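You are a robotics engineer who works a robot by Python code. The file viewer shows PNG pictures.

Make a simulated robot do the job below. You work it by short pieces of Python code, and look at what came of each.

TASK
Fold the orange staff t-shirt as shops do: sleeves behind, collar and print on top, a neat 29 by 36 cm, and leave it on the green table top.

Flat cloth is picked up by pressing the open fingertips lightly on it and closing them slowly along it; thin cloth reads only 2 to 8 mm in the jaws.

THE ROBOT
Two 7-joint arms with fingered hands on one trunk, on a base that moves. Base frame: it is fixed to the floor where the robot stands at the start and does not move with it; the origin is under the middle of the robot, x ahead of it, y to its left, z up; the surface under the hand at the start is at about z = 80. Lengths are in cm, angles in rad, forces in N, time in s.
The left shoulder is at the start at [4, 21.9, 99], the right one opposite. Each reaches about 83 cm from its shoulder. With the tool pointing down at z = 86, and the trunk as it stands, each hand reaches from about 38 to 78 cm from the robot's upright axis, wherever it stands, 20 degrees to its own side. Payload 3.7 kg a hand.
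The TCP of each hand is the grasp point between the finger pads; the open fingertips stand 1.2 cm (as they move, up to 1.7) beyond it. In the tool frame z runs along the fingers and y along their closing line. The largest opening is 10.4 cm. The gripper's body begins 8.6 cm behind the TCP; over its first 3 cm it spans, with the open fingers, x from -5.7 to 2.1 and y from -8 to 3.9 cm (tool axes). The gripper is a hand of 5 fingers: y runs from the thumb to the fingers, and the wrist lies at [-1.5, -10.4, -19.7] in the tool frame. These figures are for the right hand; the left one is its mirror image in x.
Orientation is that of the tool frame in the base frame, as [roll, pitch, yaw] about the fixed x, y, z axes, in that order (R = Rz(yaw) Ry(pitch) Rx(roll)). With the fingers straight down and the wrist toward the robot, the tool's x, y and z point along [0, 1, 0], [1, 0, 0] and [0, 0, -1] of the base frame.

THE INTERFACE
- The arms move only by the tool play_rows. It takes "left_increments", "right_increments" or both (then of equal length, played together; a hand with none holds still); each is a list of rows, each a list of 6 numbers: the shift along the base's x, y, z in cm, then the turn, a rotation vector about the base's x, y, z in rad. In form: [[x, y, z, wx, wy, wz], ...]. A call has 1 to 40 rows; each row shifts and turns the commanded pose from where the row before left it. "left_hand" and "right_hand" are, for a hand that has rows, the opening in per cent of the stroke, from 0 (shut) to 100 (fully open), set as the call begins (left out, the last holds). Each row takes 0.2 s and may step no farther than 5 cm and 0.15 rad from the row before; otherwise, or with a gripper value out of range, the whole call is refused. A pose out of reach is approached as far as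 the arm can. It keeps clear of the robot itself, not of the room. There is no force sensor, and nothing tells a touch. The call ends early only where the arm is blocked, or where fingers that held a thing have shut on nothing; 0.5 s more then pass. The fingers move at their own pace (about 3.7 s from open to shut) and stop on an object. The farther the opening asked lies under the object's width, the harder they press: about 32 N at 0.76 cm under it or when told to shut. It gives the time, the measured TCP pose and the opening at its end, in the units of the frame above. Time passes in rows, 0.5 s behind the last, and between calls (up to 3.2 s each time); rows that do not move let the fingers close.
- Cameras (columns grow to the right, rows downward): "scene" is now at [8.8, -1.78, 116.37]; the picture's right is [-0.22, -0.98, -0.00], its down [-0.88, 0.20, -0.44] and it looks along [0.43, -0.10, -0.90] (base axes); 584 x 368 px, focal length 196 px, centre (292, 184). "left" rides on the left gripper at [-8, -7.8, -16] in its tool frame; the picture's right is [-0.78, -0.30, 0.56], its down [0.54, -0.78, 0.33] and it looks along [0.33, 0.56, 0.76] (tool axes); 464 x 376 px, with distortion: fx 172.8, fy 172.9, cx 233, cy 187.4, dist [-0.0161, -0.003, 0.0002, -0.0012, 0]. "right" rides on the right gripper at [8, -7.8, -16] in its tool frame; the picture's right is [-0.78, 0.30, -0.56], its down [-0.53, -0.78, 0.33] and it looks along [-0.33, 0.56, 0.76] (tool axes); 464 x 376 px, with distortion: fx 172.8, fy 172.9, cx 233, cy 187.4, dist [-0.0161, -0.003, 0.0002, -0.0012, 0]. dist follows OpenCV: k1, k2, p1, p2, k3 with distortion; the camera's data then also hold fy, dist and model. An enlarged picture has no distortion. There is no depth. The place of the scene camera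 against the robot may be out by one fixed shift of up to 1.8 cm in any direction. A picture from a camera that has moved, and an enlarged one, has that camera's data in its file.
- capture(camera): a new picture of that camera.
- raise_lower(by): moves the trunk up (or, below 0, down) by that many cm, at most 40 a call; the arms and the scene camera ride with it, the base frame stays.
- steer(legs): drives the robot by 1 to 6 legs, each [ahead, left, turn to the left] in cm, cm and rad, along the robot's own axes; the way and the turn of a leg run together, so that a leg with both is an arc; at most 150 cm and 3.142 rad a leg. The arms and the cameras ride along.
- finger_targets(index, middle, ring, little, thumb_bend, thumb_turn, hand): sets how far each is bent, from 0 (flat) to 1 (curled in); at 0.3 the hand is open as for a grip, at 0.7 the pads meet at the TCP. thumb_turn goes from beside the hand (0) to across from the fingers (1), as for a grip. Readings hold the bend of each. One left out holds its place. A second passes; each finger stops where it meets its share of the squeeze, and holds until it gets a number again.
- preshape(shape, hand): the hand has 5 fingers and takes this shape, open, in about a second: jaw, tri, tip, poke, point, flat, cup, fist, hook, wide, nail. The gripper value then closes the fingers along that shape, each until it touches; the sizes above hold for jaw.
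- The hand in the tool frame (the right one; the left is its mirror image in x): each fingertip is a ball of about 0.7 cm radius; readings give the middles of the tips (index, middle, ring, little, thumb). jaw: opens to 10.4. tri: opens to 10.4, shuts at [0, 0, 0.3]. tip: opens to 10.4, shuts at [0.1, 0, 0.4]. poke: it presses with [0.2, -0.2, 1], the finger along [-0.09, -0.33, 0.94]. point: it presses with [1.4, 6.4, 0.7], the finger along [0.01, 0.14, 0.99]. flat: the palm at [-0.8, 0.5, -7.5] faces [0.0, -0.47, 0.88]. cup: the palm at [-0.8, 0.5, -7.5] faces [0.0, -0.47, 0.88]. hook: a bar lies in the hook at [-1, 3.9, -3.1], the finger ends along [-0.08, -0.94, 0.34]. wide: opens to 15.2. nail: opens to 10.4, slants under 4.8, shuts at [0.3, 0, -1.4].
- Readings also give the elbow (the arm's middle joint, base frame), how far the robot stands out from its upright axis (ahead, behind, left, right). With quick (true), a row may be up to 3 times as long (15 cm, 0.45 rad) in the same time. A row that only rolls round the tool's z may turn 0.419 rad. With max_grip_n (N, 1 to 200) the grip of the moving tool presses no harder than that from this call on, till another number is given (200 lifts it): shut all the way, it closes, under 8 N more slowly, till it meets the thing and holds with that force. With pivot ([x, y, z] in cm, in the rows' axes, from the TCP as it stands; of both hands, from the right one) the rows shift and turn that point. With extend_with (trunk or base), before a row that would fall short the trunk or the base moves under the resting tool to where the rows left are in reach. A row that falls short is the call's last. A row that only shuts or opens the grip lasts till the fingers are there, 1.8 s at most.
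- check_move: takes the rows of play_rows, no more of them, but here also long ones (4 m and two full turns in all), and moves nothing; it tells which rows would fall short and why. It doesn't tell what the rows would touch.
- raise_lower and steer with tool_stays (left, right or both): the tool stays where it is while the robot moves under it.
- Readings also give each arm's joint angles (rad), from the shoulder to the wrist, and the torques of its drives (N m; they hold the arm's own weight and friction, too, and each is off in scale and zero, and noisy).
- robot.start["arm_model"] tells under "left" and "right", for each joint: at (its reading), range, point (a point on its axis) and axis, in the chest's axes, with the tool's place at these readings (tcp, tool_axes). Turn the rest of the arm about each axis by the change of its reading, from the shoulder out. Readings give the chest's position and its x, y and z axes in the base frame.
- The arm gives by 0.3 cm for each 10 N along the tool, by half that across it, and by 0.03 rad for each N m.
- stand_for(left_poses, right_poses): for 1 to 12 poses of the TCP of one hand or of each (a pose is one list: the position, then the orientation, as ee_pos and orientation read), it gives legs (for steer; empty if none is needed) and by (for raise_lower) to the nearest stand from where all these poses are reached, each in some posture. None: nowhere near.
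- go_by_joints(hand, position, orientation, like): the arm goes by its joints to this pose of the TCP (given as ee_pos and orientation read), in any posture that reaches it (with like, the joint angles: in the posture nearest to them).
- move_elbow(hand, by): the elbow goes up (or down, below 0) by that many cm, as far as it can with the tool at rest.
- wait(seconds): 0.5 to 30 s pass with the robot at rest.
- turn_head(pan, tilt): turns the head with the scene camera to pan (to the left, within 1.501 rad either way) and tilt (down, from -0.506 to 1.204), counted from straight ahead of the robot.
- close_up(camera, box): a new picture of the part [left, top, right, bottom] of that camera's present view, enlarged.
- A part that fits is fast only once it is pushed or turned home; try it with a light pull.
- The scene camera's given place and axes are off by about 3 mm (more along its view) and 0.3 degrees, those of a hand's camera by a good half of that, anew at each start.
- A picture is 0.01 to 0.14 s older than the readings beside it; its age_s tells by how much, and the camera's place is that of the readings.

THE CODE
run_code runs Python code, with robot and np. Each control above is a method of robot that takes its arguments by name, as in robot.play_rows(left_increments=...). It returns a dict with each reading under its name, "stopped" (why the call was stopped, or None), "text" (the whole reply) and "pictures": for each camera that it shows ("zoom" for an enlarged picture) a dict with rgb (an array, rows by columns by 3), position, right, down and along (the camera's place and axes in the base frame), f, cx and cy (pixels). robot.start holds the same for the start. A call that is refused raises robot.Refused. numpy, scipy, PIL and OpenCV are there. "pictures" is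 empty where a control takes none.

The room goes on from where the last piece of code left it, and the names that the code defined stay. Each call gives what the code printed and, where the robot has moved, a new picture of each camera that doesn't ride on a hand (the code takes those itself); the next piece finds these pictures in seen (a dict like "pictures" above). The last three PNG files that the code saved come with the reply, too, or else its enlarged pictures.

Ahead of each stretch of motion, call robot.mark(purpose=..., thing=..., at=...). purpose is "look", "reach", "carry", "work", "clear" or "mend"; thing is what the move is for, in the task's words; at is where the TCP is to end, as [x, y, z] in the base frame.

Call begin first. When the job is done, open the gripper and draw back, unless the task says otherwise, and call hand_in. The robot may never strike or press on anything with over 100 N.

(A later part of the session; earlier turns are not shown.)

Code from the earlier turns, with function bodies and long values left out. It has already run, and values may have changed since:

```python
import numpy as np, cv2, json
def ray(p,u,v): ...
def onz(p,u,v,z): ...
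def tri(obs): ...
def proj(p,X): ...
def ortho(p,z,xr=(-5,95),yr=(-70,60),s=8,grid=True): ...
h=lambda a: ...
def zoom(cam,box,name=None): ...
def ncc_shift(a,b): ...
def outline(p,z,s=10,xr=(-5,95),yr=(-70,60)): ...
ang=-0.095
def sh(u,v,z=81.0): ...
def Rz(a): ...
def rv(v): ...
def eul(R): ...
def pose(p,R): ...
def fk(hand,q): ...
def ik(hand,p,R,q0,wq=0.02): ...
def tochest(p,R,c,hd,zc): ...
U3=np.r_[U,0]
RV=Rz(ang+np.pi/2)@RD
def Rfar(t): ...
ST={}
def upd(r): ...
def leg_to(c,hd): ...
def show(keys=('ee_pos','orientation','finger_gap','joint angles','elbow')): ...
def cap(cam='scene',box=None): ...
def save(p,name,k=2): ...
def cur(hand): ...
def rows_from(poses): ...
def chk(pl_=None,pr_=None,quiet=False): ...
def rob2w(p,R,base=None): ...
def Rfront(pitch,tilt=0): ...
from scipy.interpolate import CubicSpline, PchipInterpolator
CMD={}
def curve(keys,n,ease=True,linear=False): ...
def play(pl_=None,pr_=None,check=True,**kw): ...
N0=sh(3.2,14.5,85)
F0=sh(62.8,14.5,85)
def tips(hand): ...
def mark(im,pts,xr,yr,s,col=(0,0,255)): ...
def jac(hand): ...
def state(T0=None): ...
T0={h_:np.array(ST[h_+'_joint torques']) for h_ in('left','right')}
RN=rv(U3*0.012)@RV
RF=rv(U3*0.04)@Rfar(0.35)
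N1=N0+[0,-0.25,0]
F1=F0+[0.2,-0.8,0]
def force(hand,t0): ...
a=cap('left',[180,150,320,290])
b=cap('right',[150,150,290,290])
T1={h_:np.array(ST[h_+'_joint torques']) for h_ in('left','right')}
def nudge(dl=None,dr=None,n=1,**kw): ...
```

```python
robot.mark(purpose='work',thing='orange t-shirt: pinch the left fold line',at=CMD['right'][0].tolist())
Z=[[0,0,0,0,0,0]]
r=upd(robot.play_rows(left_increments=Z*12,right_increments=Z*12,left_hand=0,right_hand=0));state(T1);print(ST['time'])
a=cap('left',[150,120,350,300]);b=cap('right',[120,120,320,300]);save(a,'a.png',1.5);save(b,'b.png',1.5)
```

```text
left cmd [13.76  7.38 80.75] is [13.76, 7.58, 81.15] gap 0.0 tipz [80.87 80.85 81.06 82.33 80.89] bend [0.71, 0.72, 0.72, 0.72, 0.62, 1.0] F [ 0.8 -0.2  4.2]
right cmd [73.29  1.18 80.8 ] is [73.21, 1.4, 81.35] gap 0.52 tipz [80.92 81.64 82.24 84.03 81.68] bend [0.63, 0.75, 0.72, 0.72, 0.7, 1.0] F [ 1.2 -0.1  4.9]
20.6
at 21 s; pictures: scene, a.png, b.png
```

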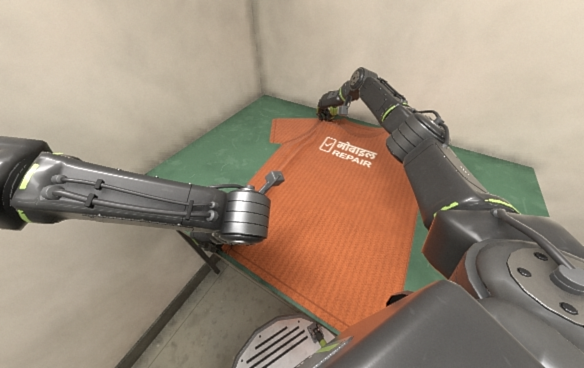

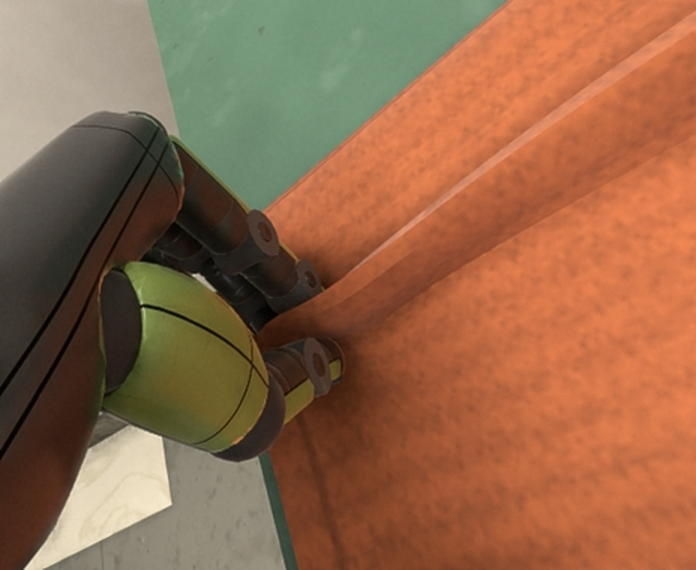

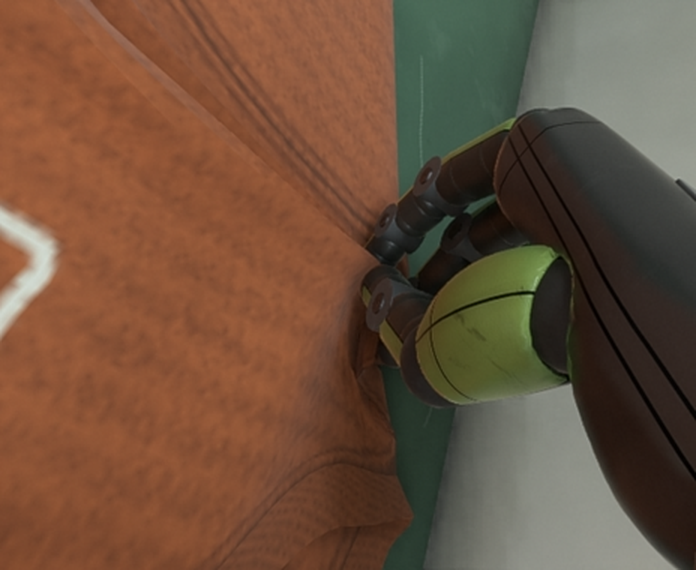

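```python
print(ST['right_fingertips'],ST['left_fingertips'])
b=cap('right',[190,185,270,265]);save(b,'b.png',2)
c=cap('scene',[290,85,390,148]);save(c,'c.png',2)
d=cap('right');save(d,'d.png',2)
```

```text
[[0.76, 1.7, 0.26], [-1.02, -1.02, 0.02], [-2.74, -0.06, 0.06], [-4.28, 0.21, -1.27], [0.35, 0.49, -0.46]] [[-0.61, -0.22, 0.28], [1.11, -0.35, 0.3], [2.76, 0.0, 0.09], [4.32, 0.16, -1.18], [-0.08, -1.65, 0.24]]
at 21 s; pictures: b.png, c.png, d.png
```

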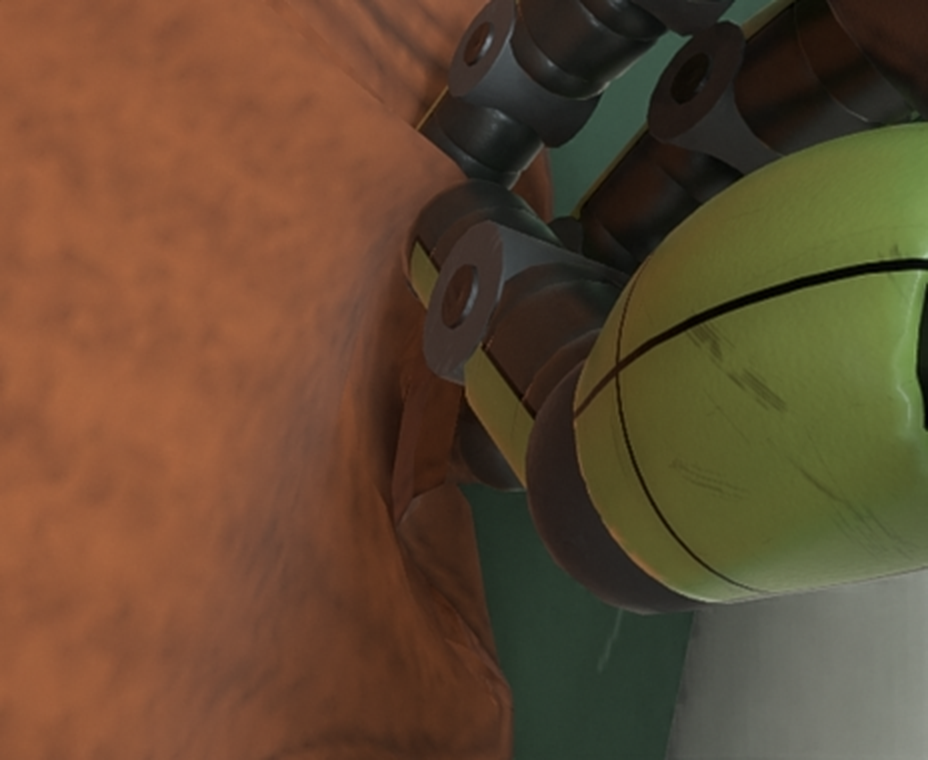

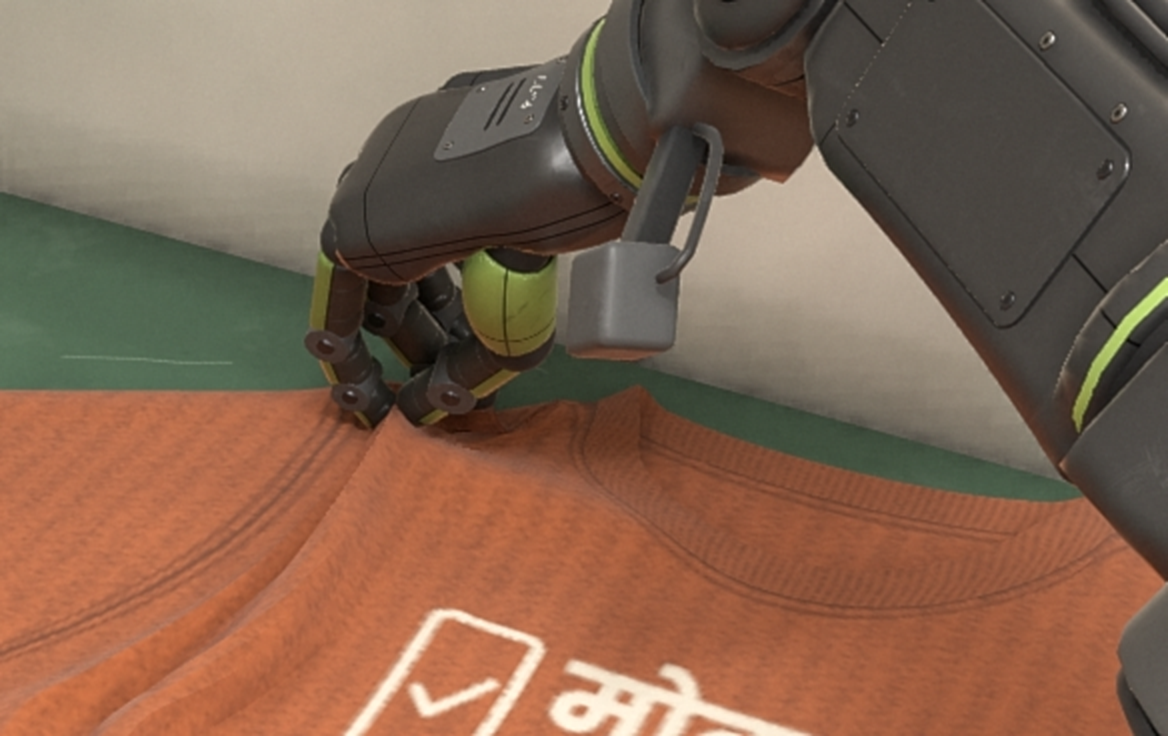

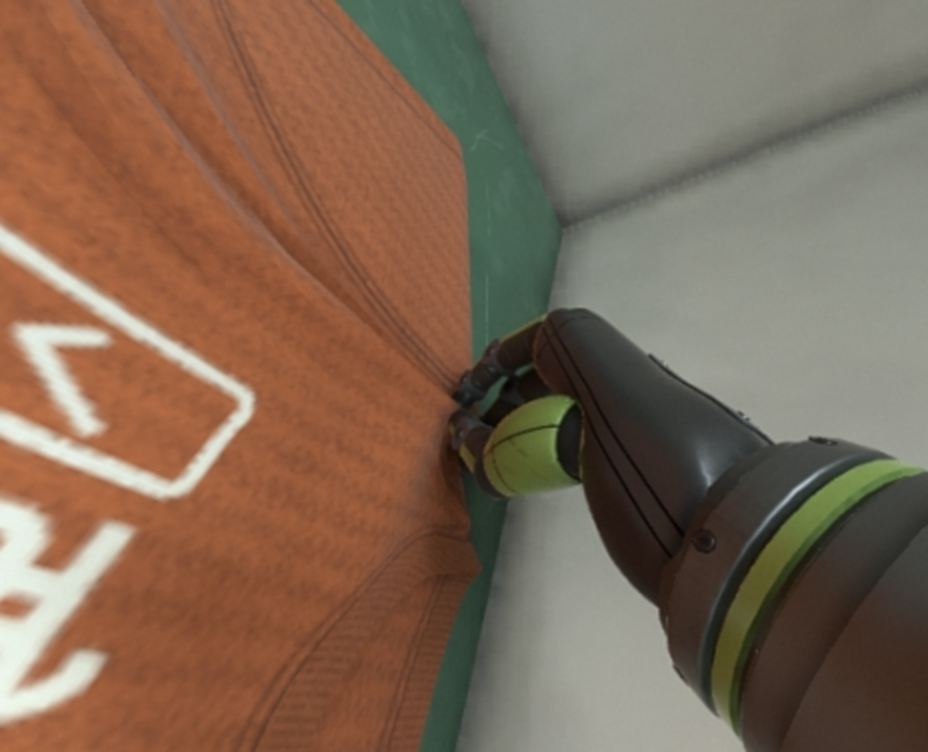

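```python
robot.mark(purpose='work',thing='orange t-shirt: lift the left fold line',at=(CMD['right'][0]+[0,0,5]).tolist())
nudge(np.array([0,-1,5.]),np.array([0,-1,5.]),6);state(T1)
print(ST['right_fingertips'],ST['left_fingertips'])
b=cap('right',[150,150,290,290]);save(b,'b.png',1.7)
c=cap('scene',[270,70,400,152]);save(c,'c.png',2)
d=cap('left');save(d,'d.png',2)
```

```text
left cmd [13.76  6.38 85.75] is [13.7, 6.63, 85.88] gap 0.0 tipz [85.56 85.57 85.79 87.07 85.68] bend [0.71, 0.72, 0.72, 0.72, 0.62, 1.0] F [-1.  -0.1 -0.1]
right cmd [73.29  0.18 85.8 ] is [73.2, 0.38, 85.9] gap 0.44 tipz [85.41 86.35 86.78 88.57 86.28] bend [0.63, 0.75, 0.72, 0.72, 0.7, 1.0] F [-0.6 -0.4 -0.5]
[[0.47, 1.63, 0.42], [-0.97, -1.16, -0.17], [-2.74, -0.06, 0.06], [-4.28, 0.21, -1.27], [0.33, 0.6, -0.5]] [[-0.63, -0.06, 0.32], [1.08, -0.18, 0.31], [2.76, 0.0, 0.09], [4.32, 0.16, -1.18], [-0.1, -1.61, 0.18]]
at 23 s; pictures: scene, b.png, c.png, d.png
```

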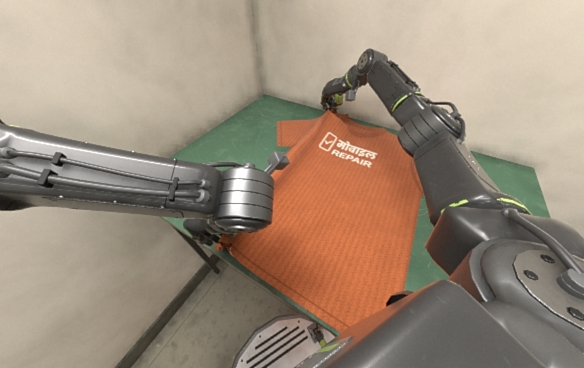

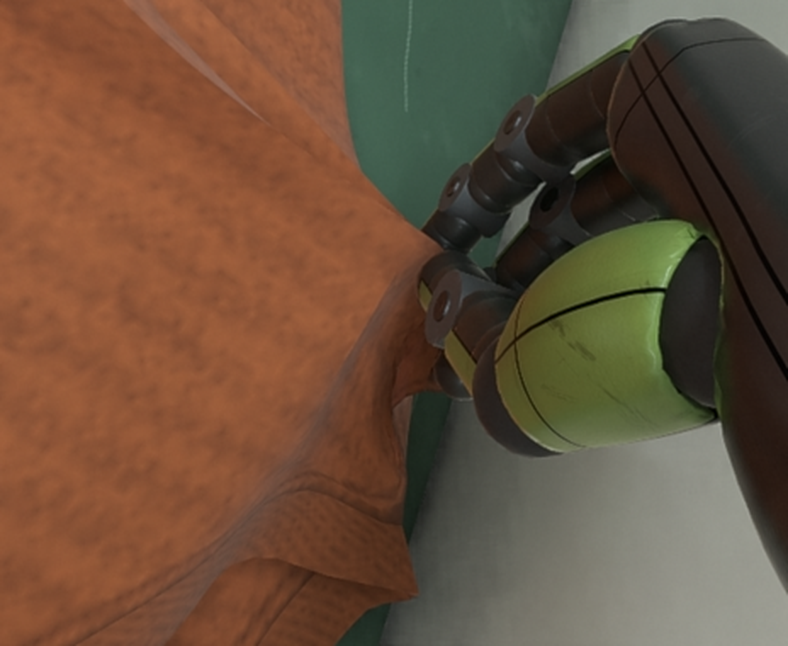

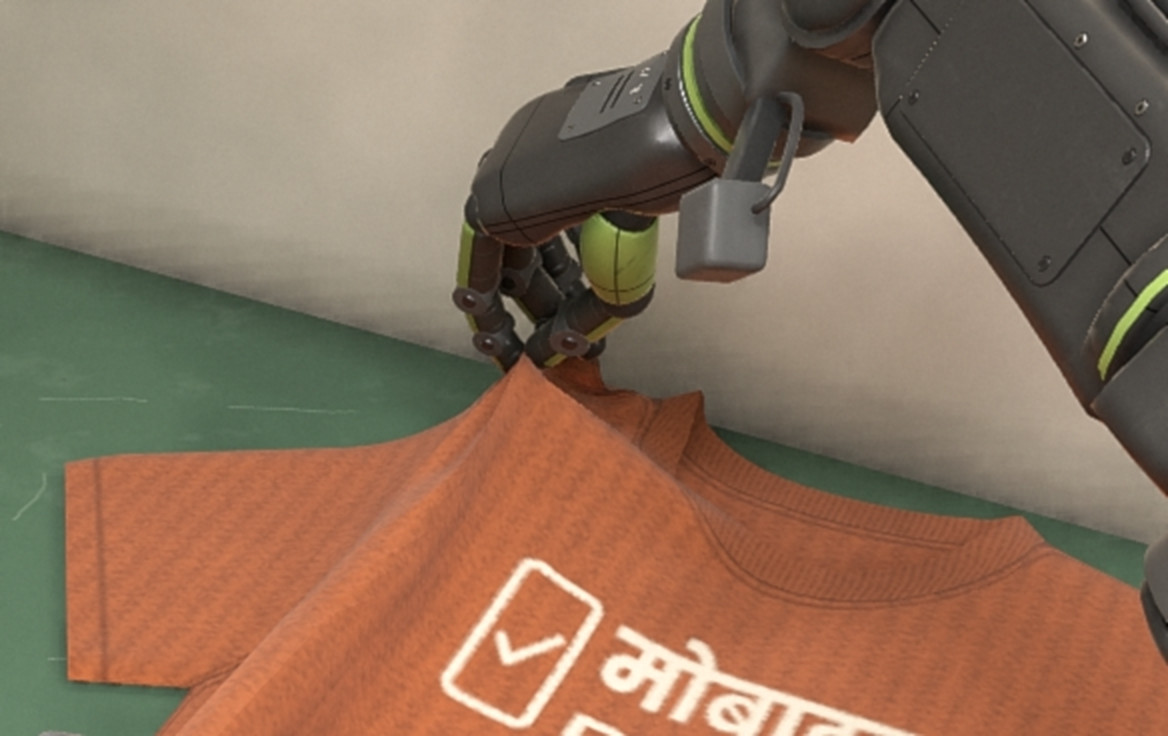

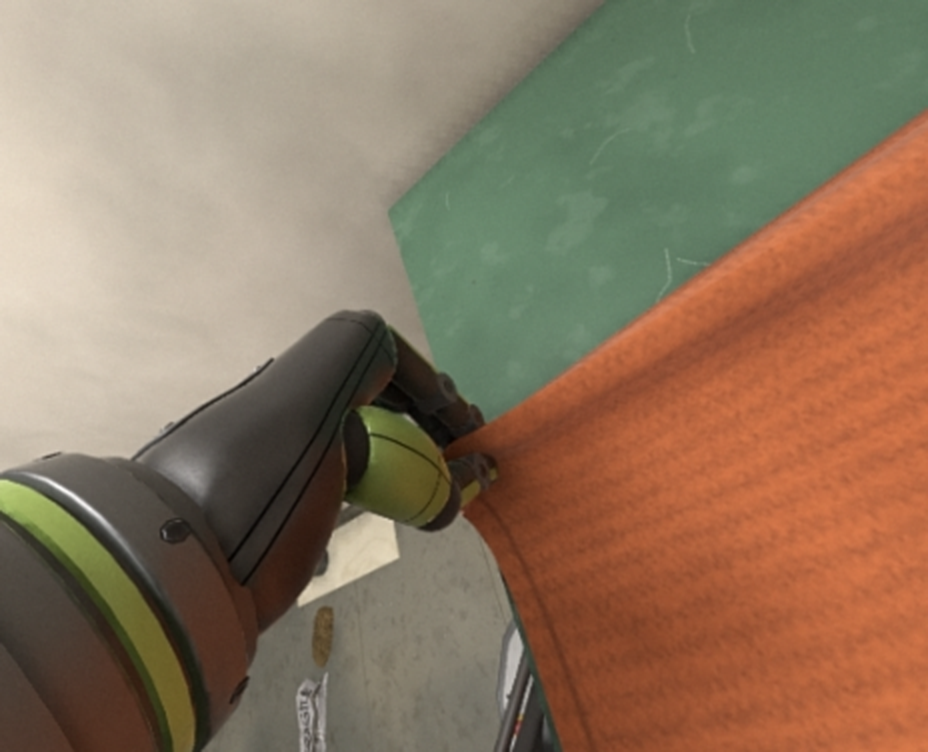

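```python
# the held line as one rigid frame: x forward (across the line), y from the right hand to the left
pL,RL=CMD['left'];pR,RR_=CMD['right']
D0=np.linalg.norm(pL-pR);yy=(pL-pR)/D0;psi0=np.arctan2(yy[1],yy[0])-np.pi/2
print(D0,psi0)
GL=Rz(-psi0)@RL;GR=Rz(-psi0)@RR_
def line(c,psi,pitch=0,D=None):
    D=D or DD;M=Rz(psi);y=M[:,1];Mp=M@rv([0,-pitch,0])
    return (np.array(c)+y*D/2,Mp@GL),(np.array(c)-y*D/2,Mp@GR)
DD=D0+0.5
def rline(a,b,z,rel,pitch,base=None):
    x,y,hd=ST['robot x, y, heading'] if base is None else base
    return line(Rz(hd)@[a,b,z]+[x,y,0],hd+rel,pitch)
c0=(pL+pR)/2;x,y,hd=ST['robot x, y, heading'];print('rel',Rz(-hd)@(c0-[x,y,0]),psi0-hd)
for dz in (0,6,12):
    keys=[line(c0+[0,-2,14-dz],psi0),rline(50,-14,118-dz,0.42,0.25),rline(50,-10,134-dz,0.3,0.5),rline(60,3,134-dz,0,0.5),rline(48,3,121-dz,0,0.2),rline(38,3,108-dz,0,0),rline(67,3,82-dz,0,-0.25)]
    print(dz,end=' ');chk([k[0] for k in keys],[k[1] for k in keys])
```

```text
59.85362427505095 1.4669655230161784
rel [ 50.92588895 -27.36404086  85.775     ] 0.5429655230161784
0 every row is in reach
6 every row is in reach
12 every row is in reach
at 23 s; pictures: scene
```

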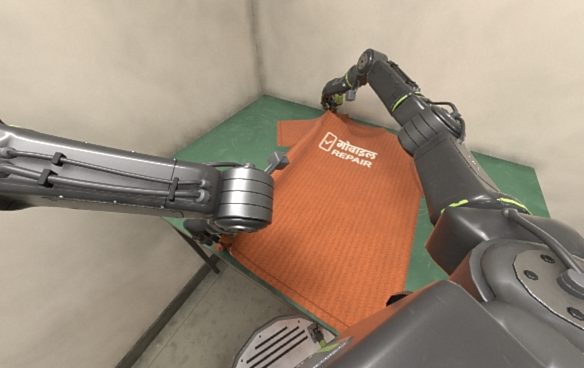

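```python
LS=np.r_[c0,psi0,0,D0]
def lplay(keys,n,ease=True,linear=False,**kw):
    global LS
    K=np.array([LS]+[np.array(k,float) for k in keys])
    d=np.linalg.norm(np.diff(K[:,:3],axis=0),axis=1)+30*np.abs(np.diff(K[:,3]))+10*np.abs(np.diff(K[:,4]))+np.abs(np.diff(K[:,5]))+1e-6
    s=np.r_[0,np.cumsum(d)]/d.sum();t=np.linspace(0,1,n+1)
    if ease: t=0.4*t+0.6*(3*t*t-2*t**3)
    t=np.clip(t,0,s[-1])
    Q=np.stack([np.interp(t,s,K[:,i]) for i in range(6)],1) if (linear or len(K)==2) else PchipInterpolator(s,K)(t)
    P=[line(q[:3],q[3],q[4],q[5]) for q in Q]
    r=play([p[0] for p in P],[p[1] for p in P],**kw)
    if r is not None: LS=K[-1]
    return r
k1=[c0[0]-2.5,c0[1]-4,102,psi0-0.05,0.05,DD]
robot.mark(purpose='work',thing='orange t-shirt: lift the left fold line, taut',at=line(k1[:3],k1[3])[1][0].tolist())
lplay([k1],12);state(T1)
print(ST['right_fingertips'],ST['left_fingertips'])
b=cap('right');save(b,'b.png',2)
c=cap('scene');save(c,'c.png',2)
d=cap('left');save(d,'d.png',2)
```

```text
left cmd [ 11.21   3.9  102.  ] is [11.15, 4.1, 102.03] gap 0.0 tipz [101.71 101.71 101.94 103.22 101.76] bend [0.71, 0.72, 0.72, 0.72, 0.62, 1.0] F [-4.7 -5.3  1.9]
right cmd [ 70.85  -5.34 102.  ] is [70.76, -5.15, 102.11] gap 0.44 tipz [101.7  102.49 102.98 104.78 102.52] bend [0.63, 0.75, 0.72, 0.72, 0.7, 1.0] F [-4.2 -5.8  1.8]
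[[0.47, 1.63, 0.42], [-0.97, -1.16, -0.17], [-2.74, -0.06, 0.06], [-4.28, 0.21, -1.27], [0.33, 0.6, -0.5]] [[-0.63, -0.06, 0.32], [1.08, -0.18, 0.31], [2.76, 0.0, 0.09], [4.32, 0.16, -1.18], [-0.1, -1.61, 0.18]]
at 27 s; pictures: scene, b.png, c.png, d.png
```

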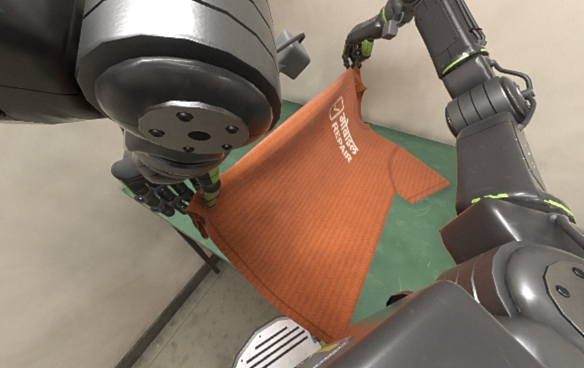

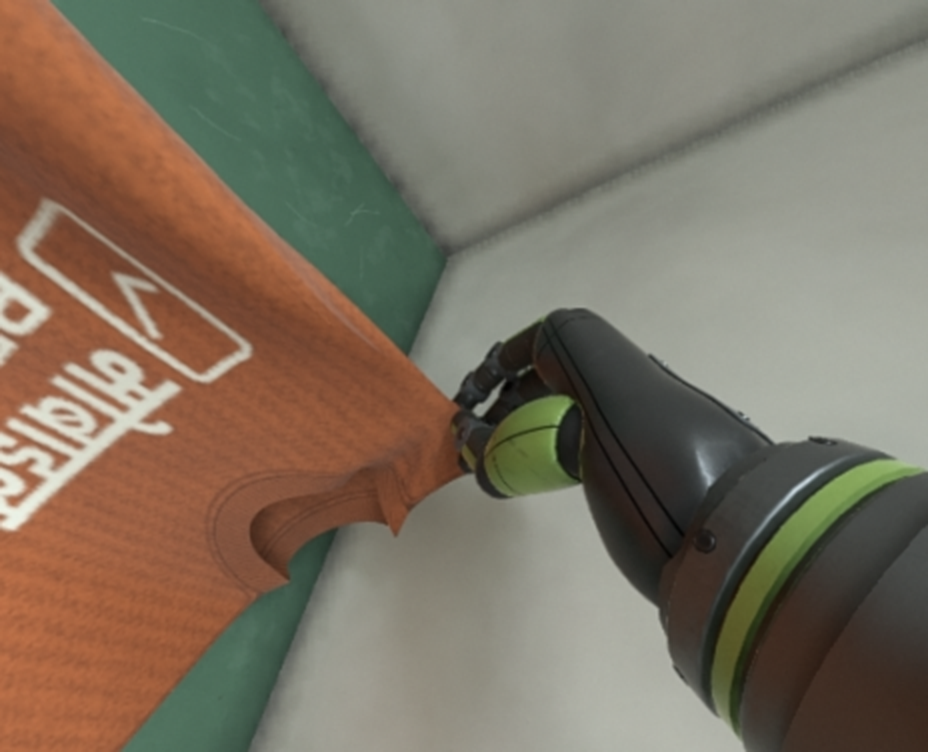

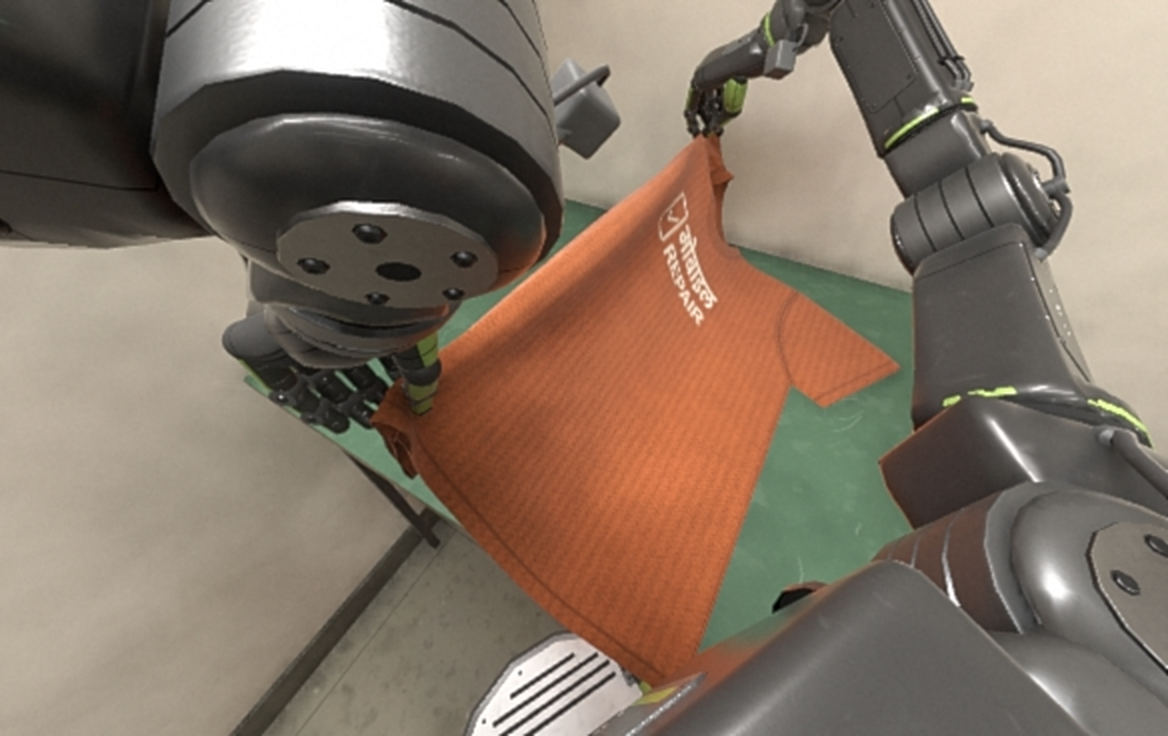

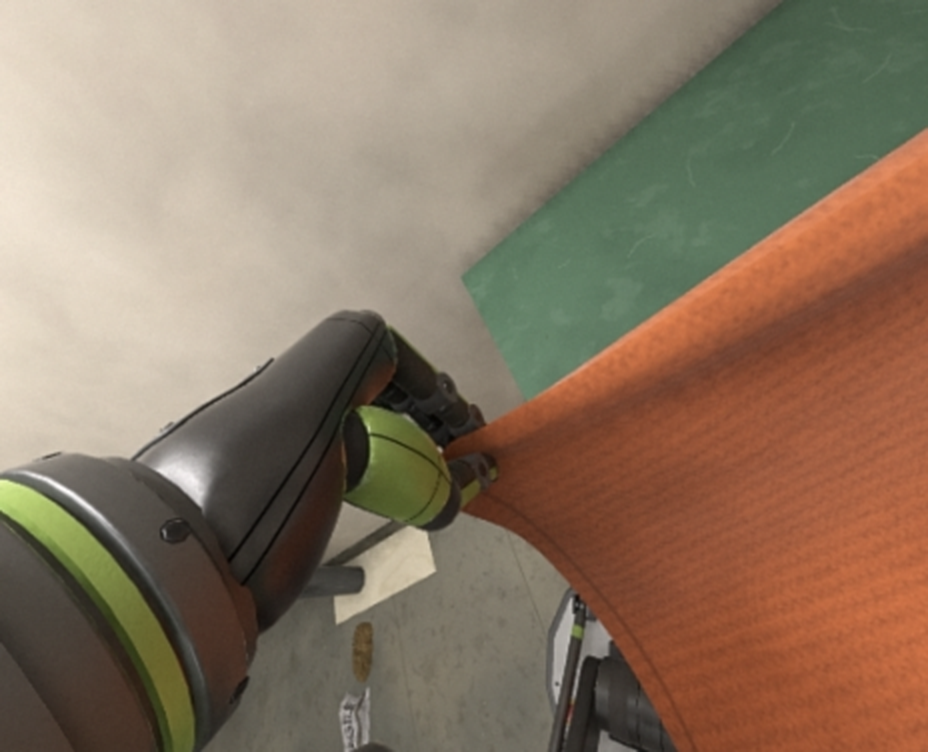

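```python
print('floor thing',np.round(onz(d,180,290,0),1),np.round(onz(d,160,290,0),1))
def wkey(a,b,z,rel,pitch,D=None):
    x,y,hd=ST['robot x, y, heading'];return np.r_[Rz(hd)@[a,b,z]+[x,y,0],hd+rel,pitch,D or DD]
k2=wkey(49,-21,119,0.43,0.28);k3=wkey(50,-13,136,0.3,0.5)
print(line(k3[:3],k3[3])[0][0],line(k3[:3],k3[3])[1][0])
robot.mark(purpose='carry',thing='orange t-shirt: lift until it hangs free',at=line(k3[:3],k3[3])[1][0].tolist())
lplay([k2,k3],20);show()
print(ST['right_fingertips'],ST['left_fingertips'])
b=cap('right');save(b,'b.png',2)
c=cap('scene');save(c,'c.png',2)
d=cap('left');save(d,'d.png',2)
```

```text
floor thing [-110.9   47.9    0. ] [-137.3   60.1   -0. ]
[  3.12560792  21.45339298 136.        ] [ 59.88616505   0.94000424 136.        ]
left ee_pos=[3.03, 21.7, 136.07] orientation=[2.634, 0.006, 2.805] finger_gap=0.0 joint angles=[2.745, 0.48, -1.595, 1.452, 1.447, -1.792, 1.086] elbow=[-27.9, 12.11, 131.79]
right ee_pos=[59.82, 1.19, 136.06] orientation=[2.58, 0.305, 2.618] finger_gap=0.44 joint angles=[2.243, 0.634, -0.953, 0.688, 1.096, -1.393, -0.37] elbow=[36.7, -25.21, 122.5]
t 31.4 base [-9.0, -20.87, 0.924] chest [-9.03, -20.9, 104.98] out [62.0, 40.0, 41.0, 47.0]
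[[0.47, 1.63, 0.42], [-0.97, -1.16, -0.17], [-2.74, -0.06, 0.06], [-4.28, 0.21, -1.27], [0.33, 0.6, -0.5]] [[-0.61, 0.12, 0.44], [1.08, -0.18, 0.31], [2.76, 0.0, 0.09], [4.32, 0.16, -1.18], [-0.23, -1.39, 0.17]]
at 32 s; pictures: scene, b.png, c.png, d.png
```

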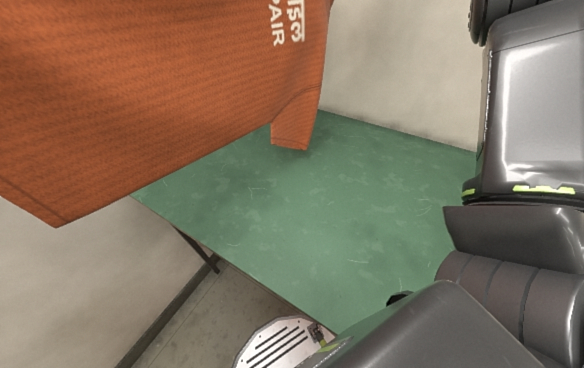

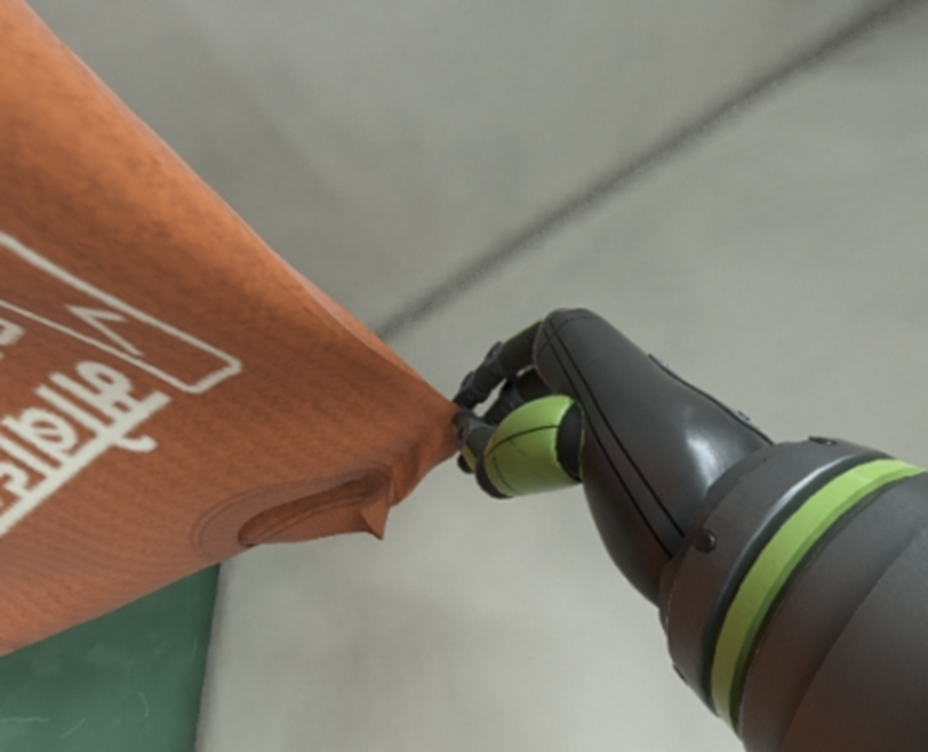

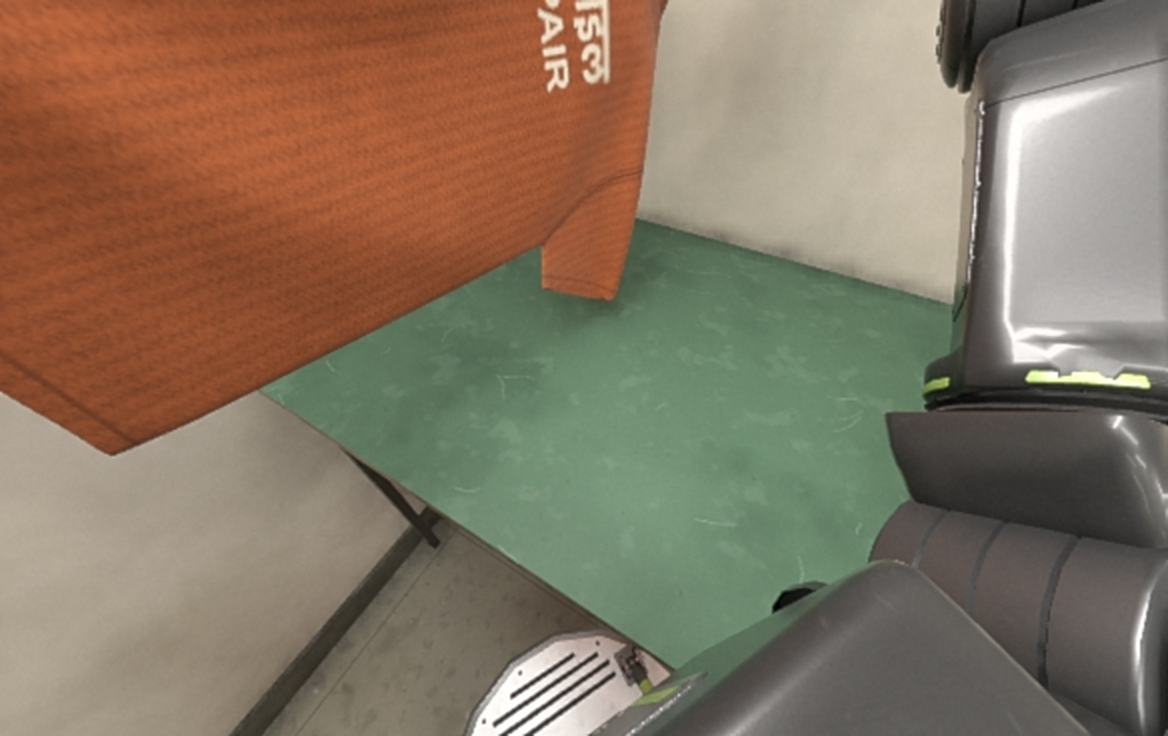

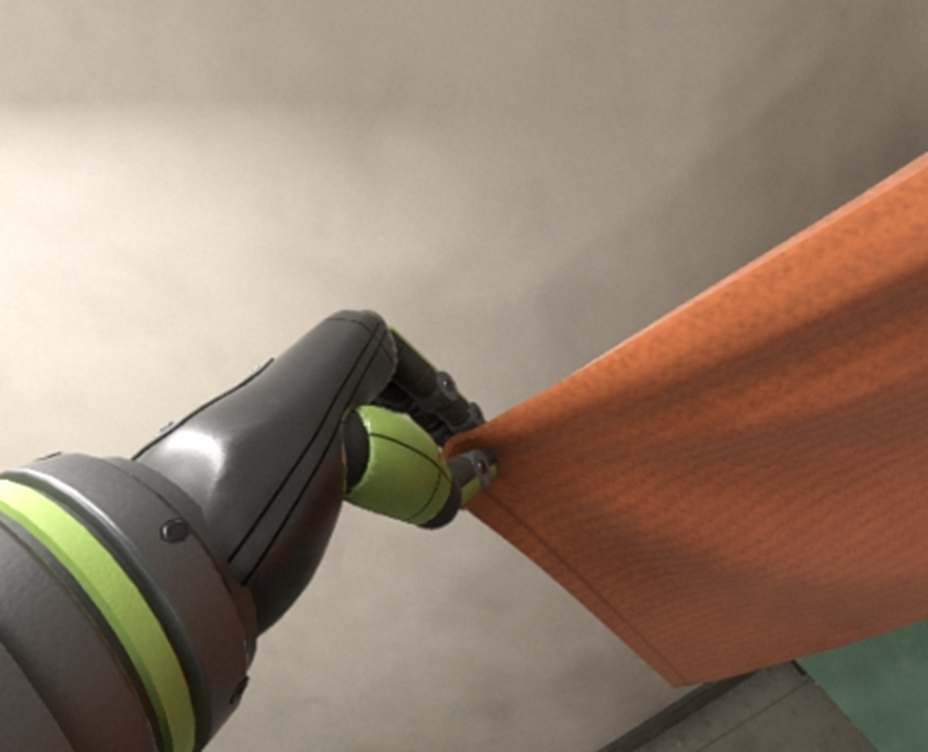

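```python
def rebase(b0,b1):
    global LS
    M=Rz(b1[2]-b0[2]);f=lambda p:M@(np.array(p)-[b0[0],b0[1],0])+[b1[0],b1[1],0]
    for hd in CMD: CMD[hd]=(f(CMD[hd][0]),M@CMD[hd][1])
    LS=np.r_[f(LS[:3]),LS[3]+b1[2]-b0[2],LS[4:]]
b0=ST['robot x, y, heading'];L=leg_to((-13,-18.5),ang);print(L)
robot.mark(purpose='carry',thing='orange t-shirt: turn it lengthwise to the table',at=[41,-67,136])
upd(robot.steer(legs=[L]));rebase(b0,ST['robot x, y, heading'])
upd(robot.turn_head(pan=0.0,tilt=0.7))
show();print(CMD['left'][0],CMD['right'][0],LS)
print(ST['right_fingertips'],ST['left_fingertips'])
b=cap('right');save(b,'b.png',2)
c=cap('scene');save(c,'c.png',2)
d=cap('left');save(d,'d.png',2)
```

```text
[-2.827551684060266, 3.9488769294405937, -1.0190000000000001]
left ee_pos=[29.43, -6.58, 136.08] orientation=[2.63, 0.002, 1.788] finger_gap=0.0 joint angles=[2.745, 0.478, -1.597, 1.454, 1.443, -1.792, 1.086] elbow=[5.0, 14.7, 131.8]
right ee_pos=[41.89, -65.68, 136.08] orientation=[2.578, 0.306, 1.601] finger_gap=0.44 joint angles=[2.243, 0.634, -0.953, 0.688, 1.096, -1.393, -0.37] elbow=[7.29, -59.89, 122.51]
t 36.6 base [-13.02, -18.53, -0.092] chest [-13.13, -18.66, 104.98] out [62.0, 40.0, 41.0, 47.0]
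[ 29.34262067  -6.54215902 136.        ] [ 41.80585063 -65.59491393 136.        ] [ 35.57423565 -36.06853647 136.           0.208        0.5
  60.35362428]
[[0.47, 1.63, 0.42], [-0.97, -1.16, -0.17], [-2.74, -0.06, 0.06], [-4.28, 0.21, -1.27], [0.33, 0.6, -0.5]] [[-0.75, 0.17, 0.44], [1.09, -0.34, 0.23], [2.76, 0.0, 0.09], [4.32, 0.16, -1.18], [-0.36, -1.3, 0.23]]
at 38 s; pictures: scene, b.png, c.png, d.png
```

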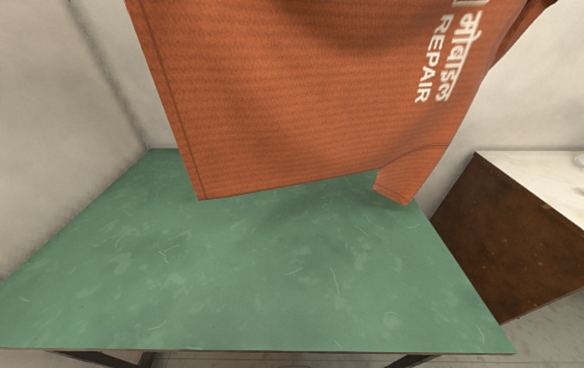

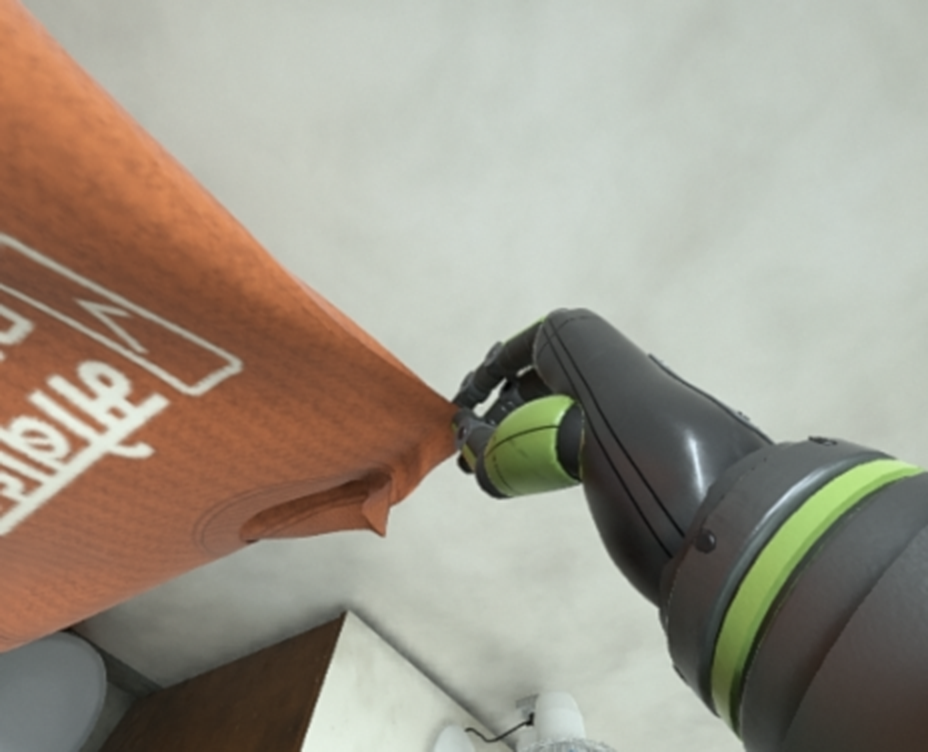

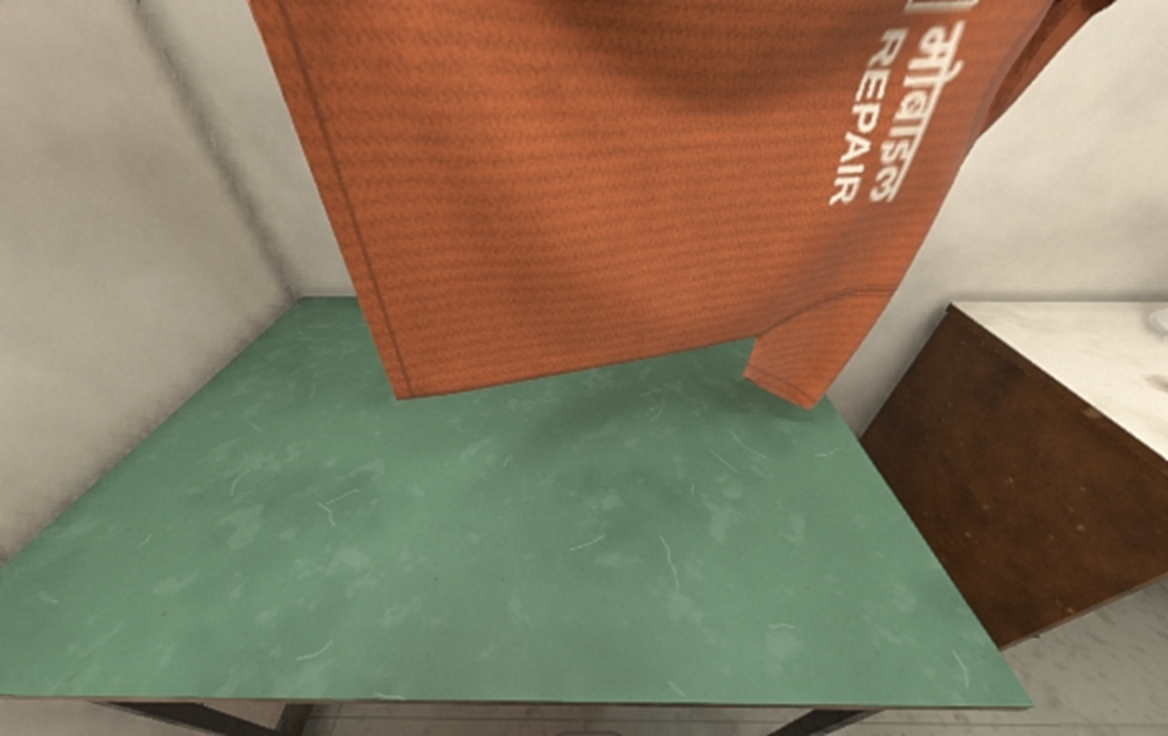

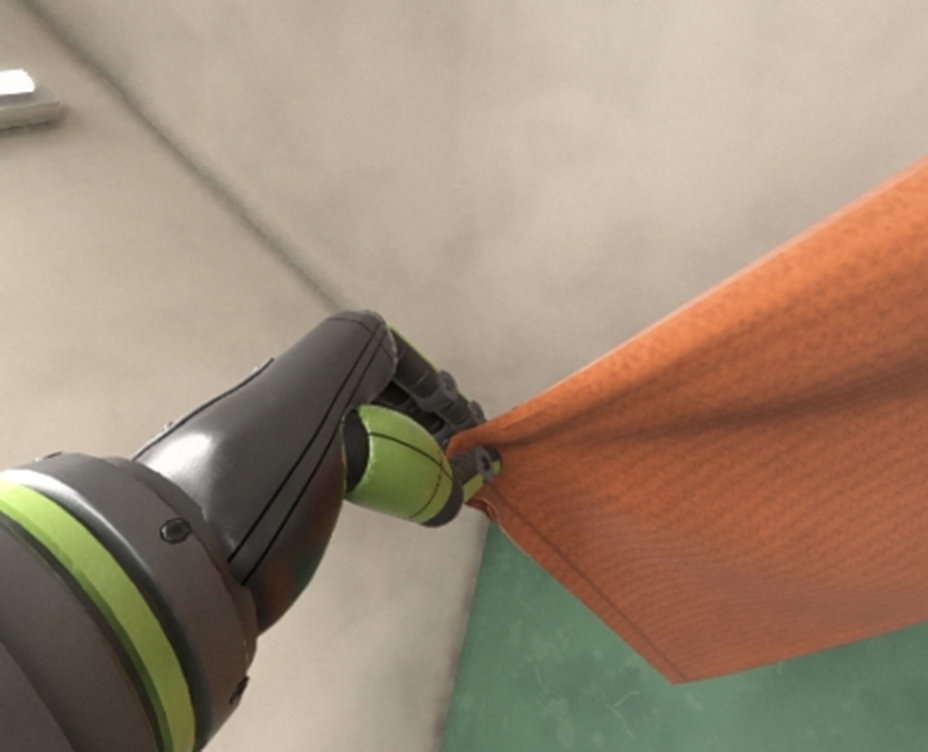

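```python
def onplane(p,u,v,c,n):
    o,d_=ray(p,u,v);return o+d_*((np.array(c)-o)@n)/(d_@n)
def toline(X):
    return np.round(Rz(-LS[3])@(np.array(X)-LS[:3]),1)
nrm=Rz(LS[3])[:,0]
X,e=tri([(c,h(398),h(400)),(d,h(677),h(686))]);print('hem corner',np.round(X,1),toline(X),e)
for nm,(u,v) in dict(hem=(398,400),mid=(580,372),armpit=(757,336),cuff=(744,377),tip=(812,409),seam=(893,291),R_bot=(845,205),box=(915,8)).items():
    print(nm,toline(onplane(c,h(u),h(v),LS[:3]+nrm*0.5,nrm)))
print('table corners',[np.round(onz(c,h(u),h(v),80.1),1).tolist() for u,v in ((1031,707),(0,695),(300,297))])
for nm,(u,v) in dict(top1=(927,156),top2=(700,297),top3=(560,382)).items(): print('L',nm,toline(onplane(d,h(u),h(v),LS[:3],nrm)))
for nm,(u,v) in dict(top1=(30,0),top2=(200,180),top3=(350,312),box1=(240,366),box2=(195,393),box3=(5,235),ct=(383,535)).items(): print('R',nm,toline(onplane(b,h(u),h(v),LS[:3],nrm)))
print('stereo box',toline(tri([(c,h(974),h(3)),(b,h(195),h(393))])[0]))
e1=cap('left',[200,190,280,270]);save(e1,'a.png',2)
e2=cap('right',[170,180,270,280]);save(e2,'b.png',2)
```

```text
hem corner [27.2 -3.4 99.6] [ -1.4  33.7 -36.4] [0.28, 0.28]
hem [  0.5  34.5 -38.1]
mid [  0.5  15.3 -39.1]
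armpit [  0.5  -8.1 -39. ]
cuff [  0.5  -8.3 -46. ]
tip [  0.5 -24.9 -57.4]
seam [  0.5 -28.2 -35.8]
R_bot [  0.5 -13.7 -23.4]
box [  0.5 -12.5  -8.3]
table corners [[2.9, -59.0, 80.1], [11.9, 34.0, 80.1], [84.8, 40.3, 80.1]]
L top1 [0.  8.9 0.5]
L top2 [ 0.  17.4  0.5]
L top3 [-0.  24.4  0.5]
R top1 [  0.  -10.4   0.7]
R top2 [  0.  -15.1   0.5]
R top3 [  0.  -21.1   0.9]
R box1 [ -0.  -20.2  -4.3]
R box2 [ -0.  -20.   -6.9]
R box3 [ -0.  -12.7  -5.6]
R ct [  0.  -34.7  -9.1]
stereo box [  1.3 -20.   -8. ]
at 42 s; pictures: a.png, b.png
```

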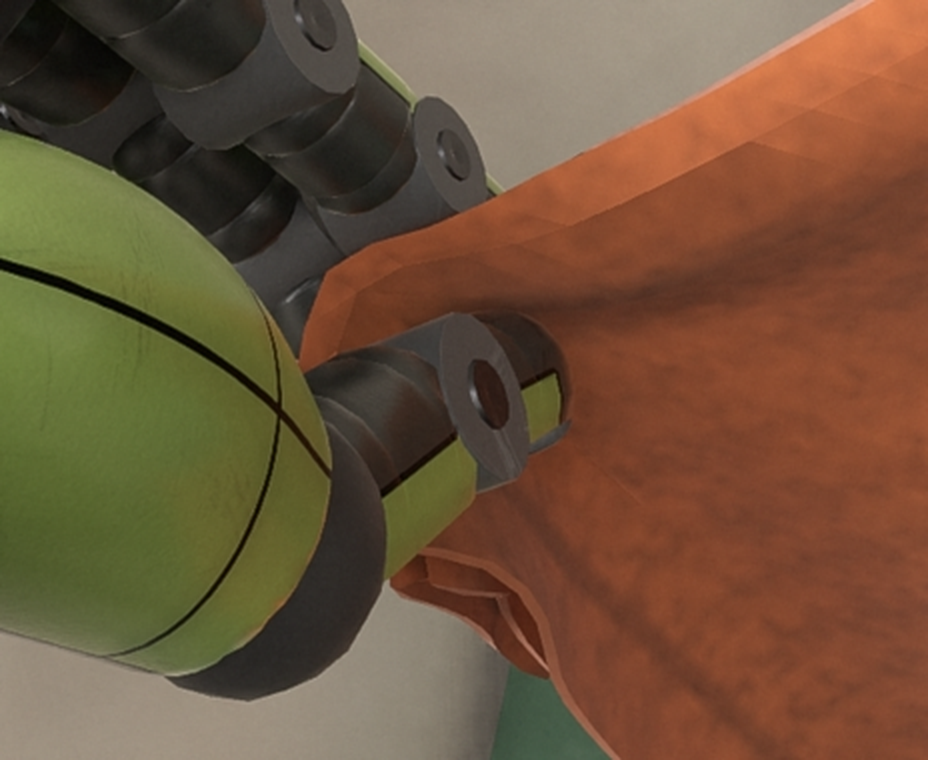

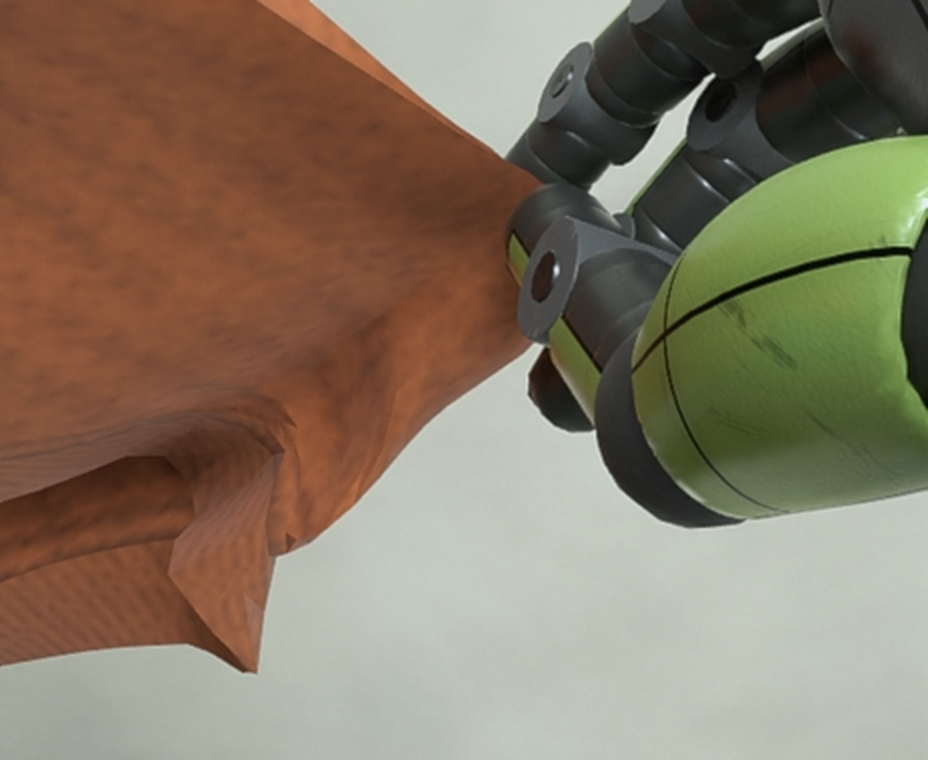

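```python
BASE=list(ST['robot x, y, heading']);ZT=80.1
def w2r(p): return Rz(-BASE[2])@(np.array(p)-[BASE[0],BASE[1],0])
def r2w(p): return Rz(BASE[2])@np.array(p,float)+[BASE[0],BASE[1],0]
# state: a,b,h of the line, its turn, pitch, length, and the left hand's offsets (ahead, up)
def zpose(q):
    a,b_,hh,rel,pt,D,ea,ez=q
    (pl1,Rl),(pr1,Rr)=line(r2w([a,b_,ZT+hh]),BASE[2]+rel,pt,np.sqrt(D*D-ea*ea-ez*ez))
    return (pl1+Rz(BASE[2]+rel)@[ea,0,ez],Rl),(pr1,Rr)
c_=w2r(LS[:3]);ZS=np.array([c_[0],c_[1],c_[2]-ZT,LS[3]-BASE[2],LS[4],LS[5],0,0]);print(ZS)
def zpath(keys,n,start=None,ease=0.6,linear=False):
    K=np.array([ZS if start is None else start]+[np.array(k,float) for k in keys])
    d=np.linalg.norm(np.diff(K[:,:3],axis=0),axis=1)+15*np.abs(np.diff(K[:,3]))+5*np.abs(np.diff(K[:,4]))+np.abs(np.diff(K[:,5:],axis=0)).sum(1)*0.3+1e-6
    s=np.r_[0,np.cumsum(d)]/d.sum();t=np.linspace(0,1,n+1);t=np.clip((1-ease)*t+ease*(3*t*t-2*t**3),0,s[-1])
    Q=np.stack([np.interp(t,s,K[:,i]) for i in range(8)],1) if (linear or len(K)==2) else PchipInterpolator(s,K)(t)
    return [zpose(q) for q in Q]
def zplay(keys,n,ease=0.6,linear=False,**kw):
    global ZS
    P=zpath(keys,n,None,ease,linear);r=play([p[0] for p in P],[p[1] for p in P],**kw)
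    if r is not None: ZS=np.array(keys[-1],float)
    return r
D1=DD+0.2
for a2 in (36,38,40):
  for pt in (0.5,0.7):
    keys=[[a2+26,3,55.5,0,pt,D1,0,-2.7],[a2+10,3,39.5,0,0.4,D1,0,-2.7],[a2-3,3,27,0,0.1,D1,0,-2.7],[a2+13,3,14,0,0,D1,-0.5,-2.5],[a2+28,3,2,0,-0.3,D1,-1,0]]
    P=[zpose(k) for k in keys];print(a2,pt,end=' ');chk([p[0] for p in P],[p[1] for p in P])
```

```text
[ 50.         -13.          55.9          0.3          0.5
  60.35362428   0.           0.        ]
36 0.5 every row is in reach
36 0.7 every row is in reach
38 0.5 every row is in reach
38 0.7 every row is in reach
40 0.5 every row is in reach
40 0.7 every row is in reach
at 46 s; pictures: scene
```

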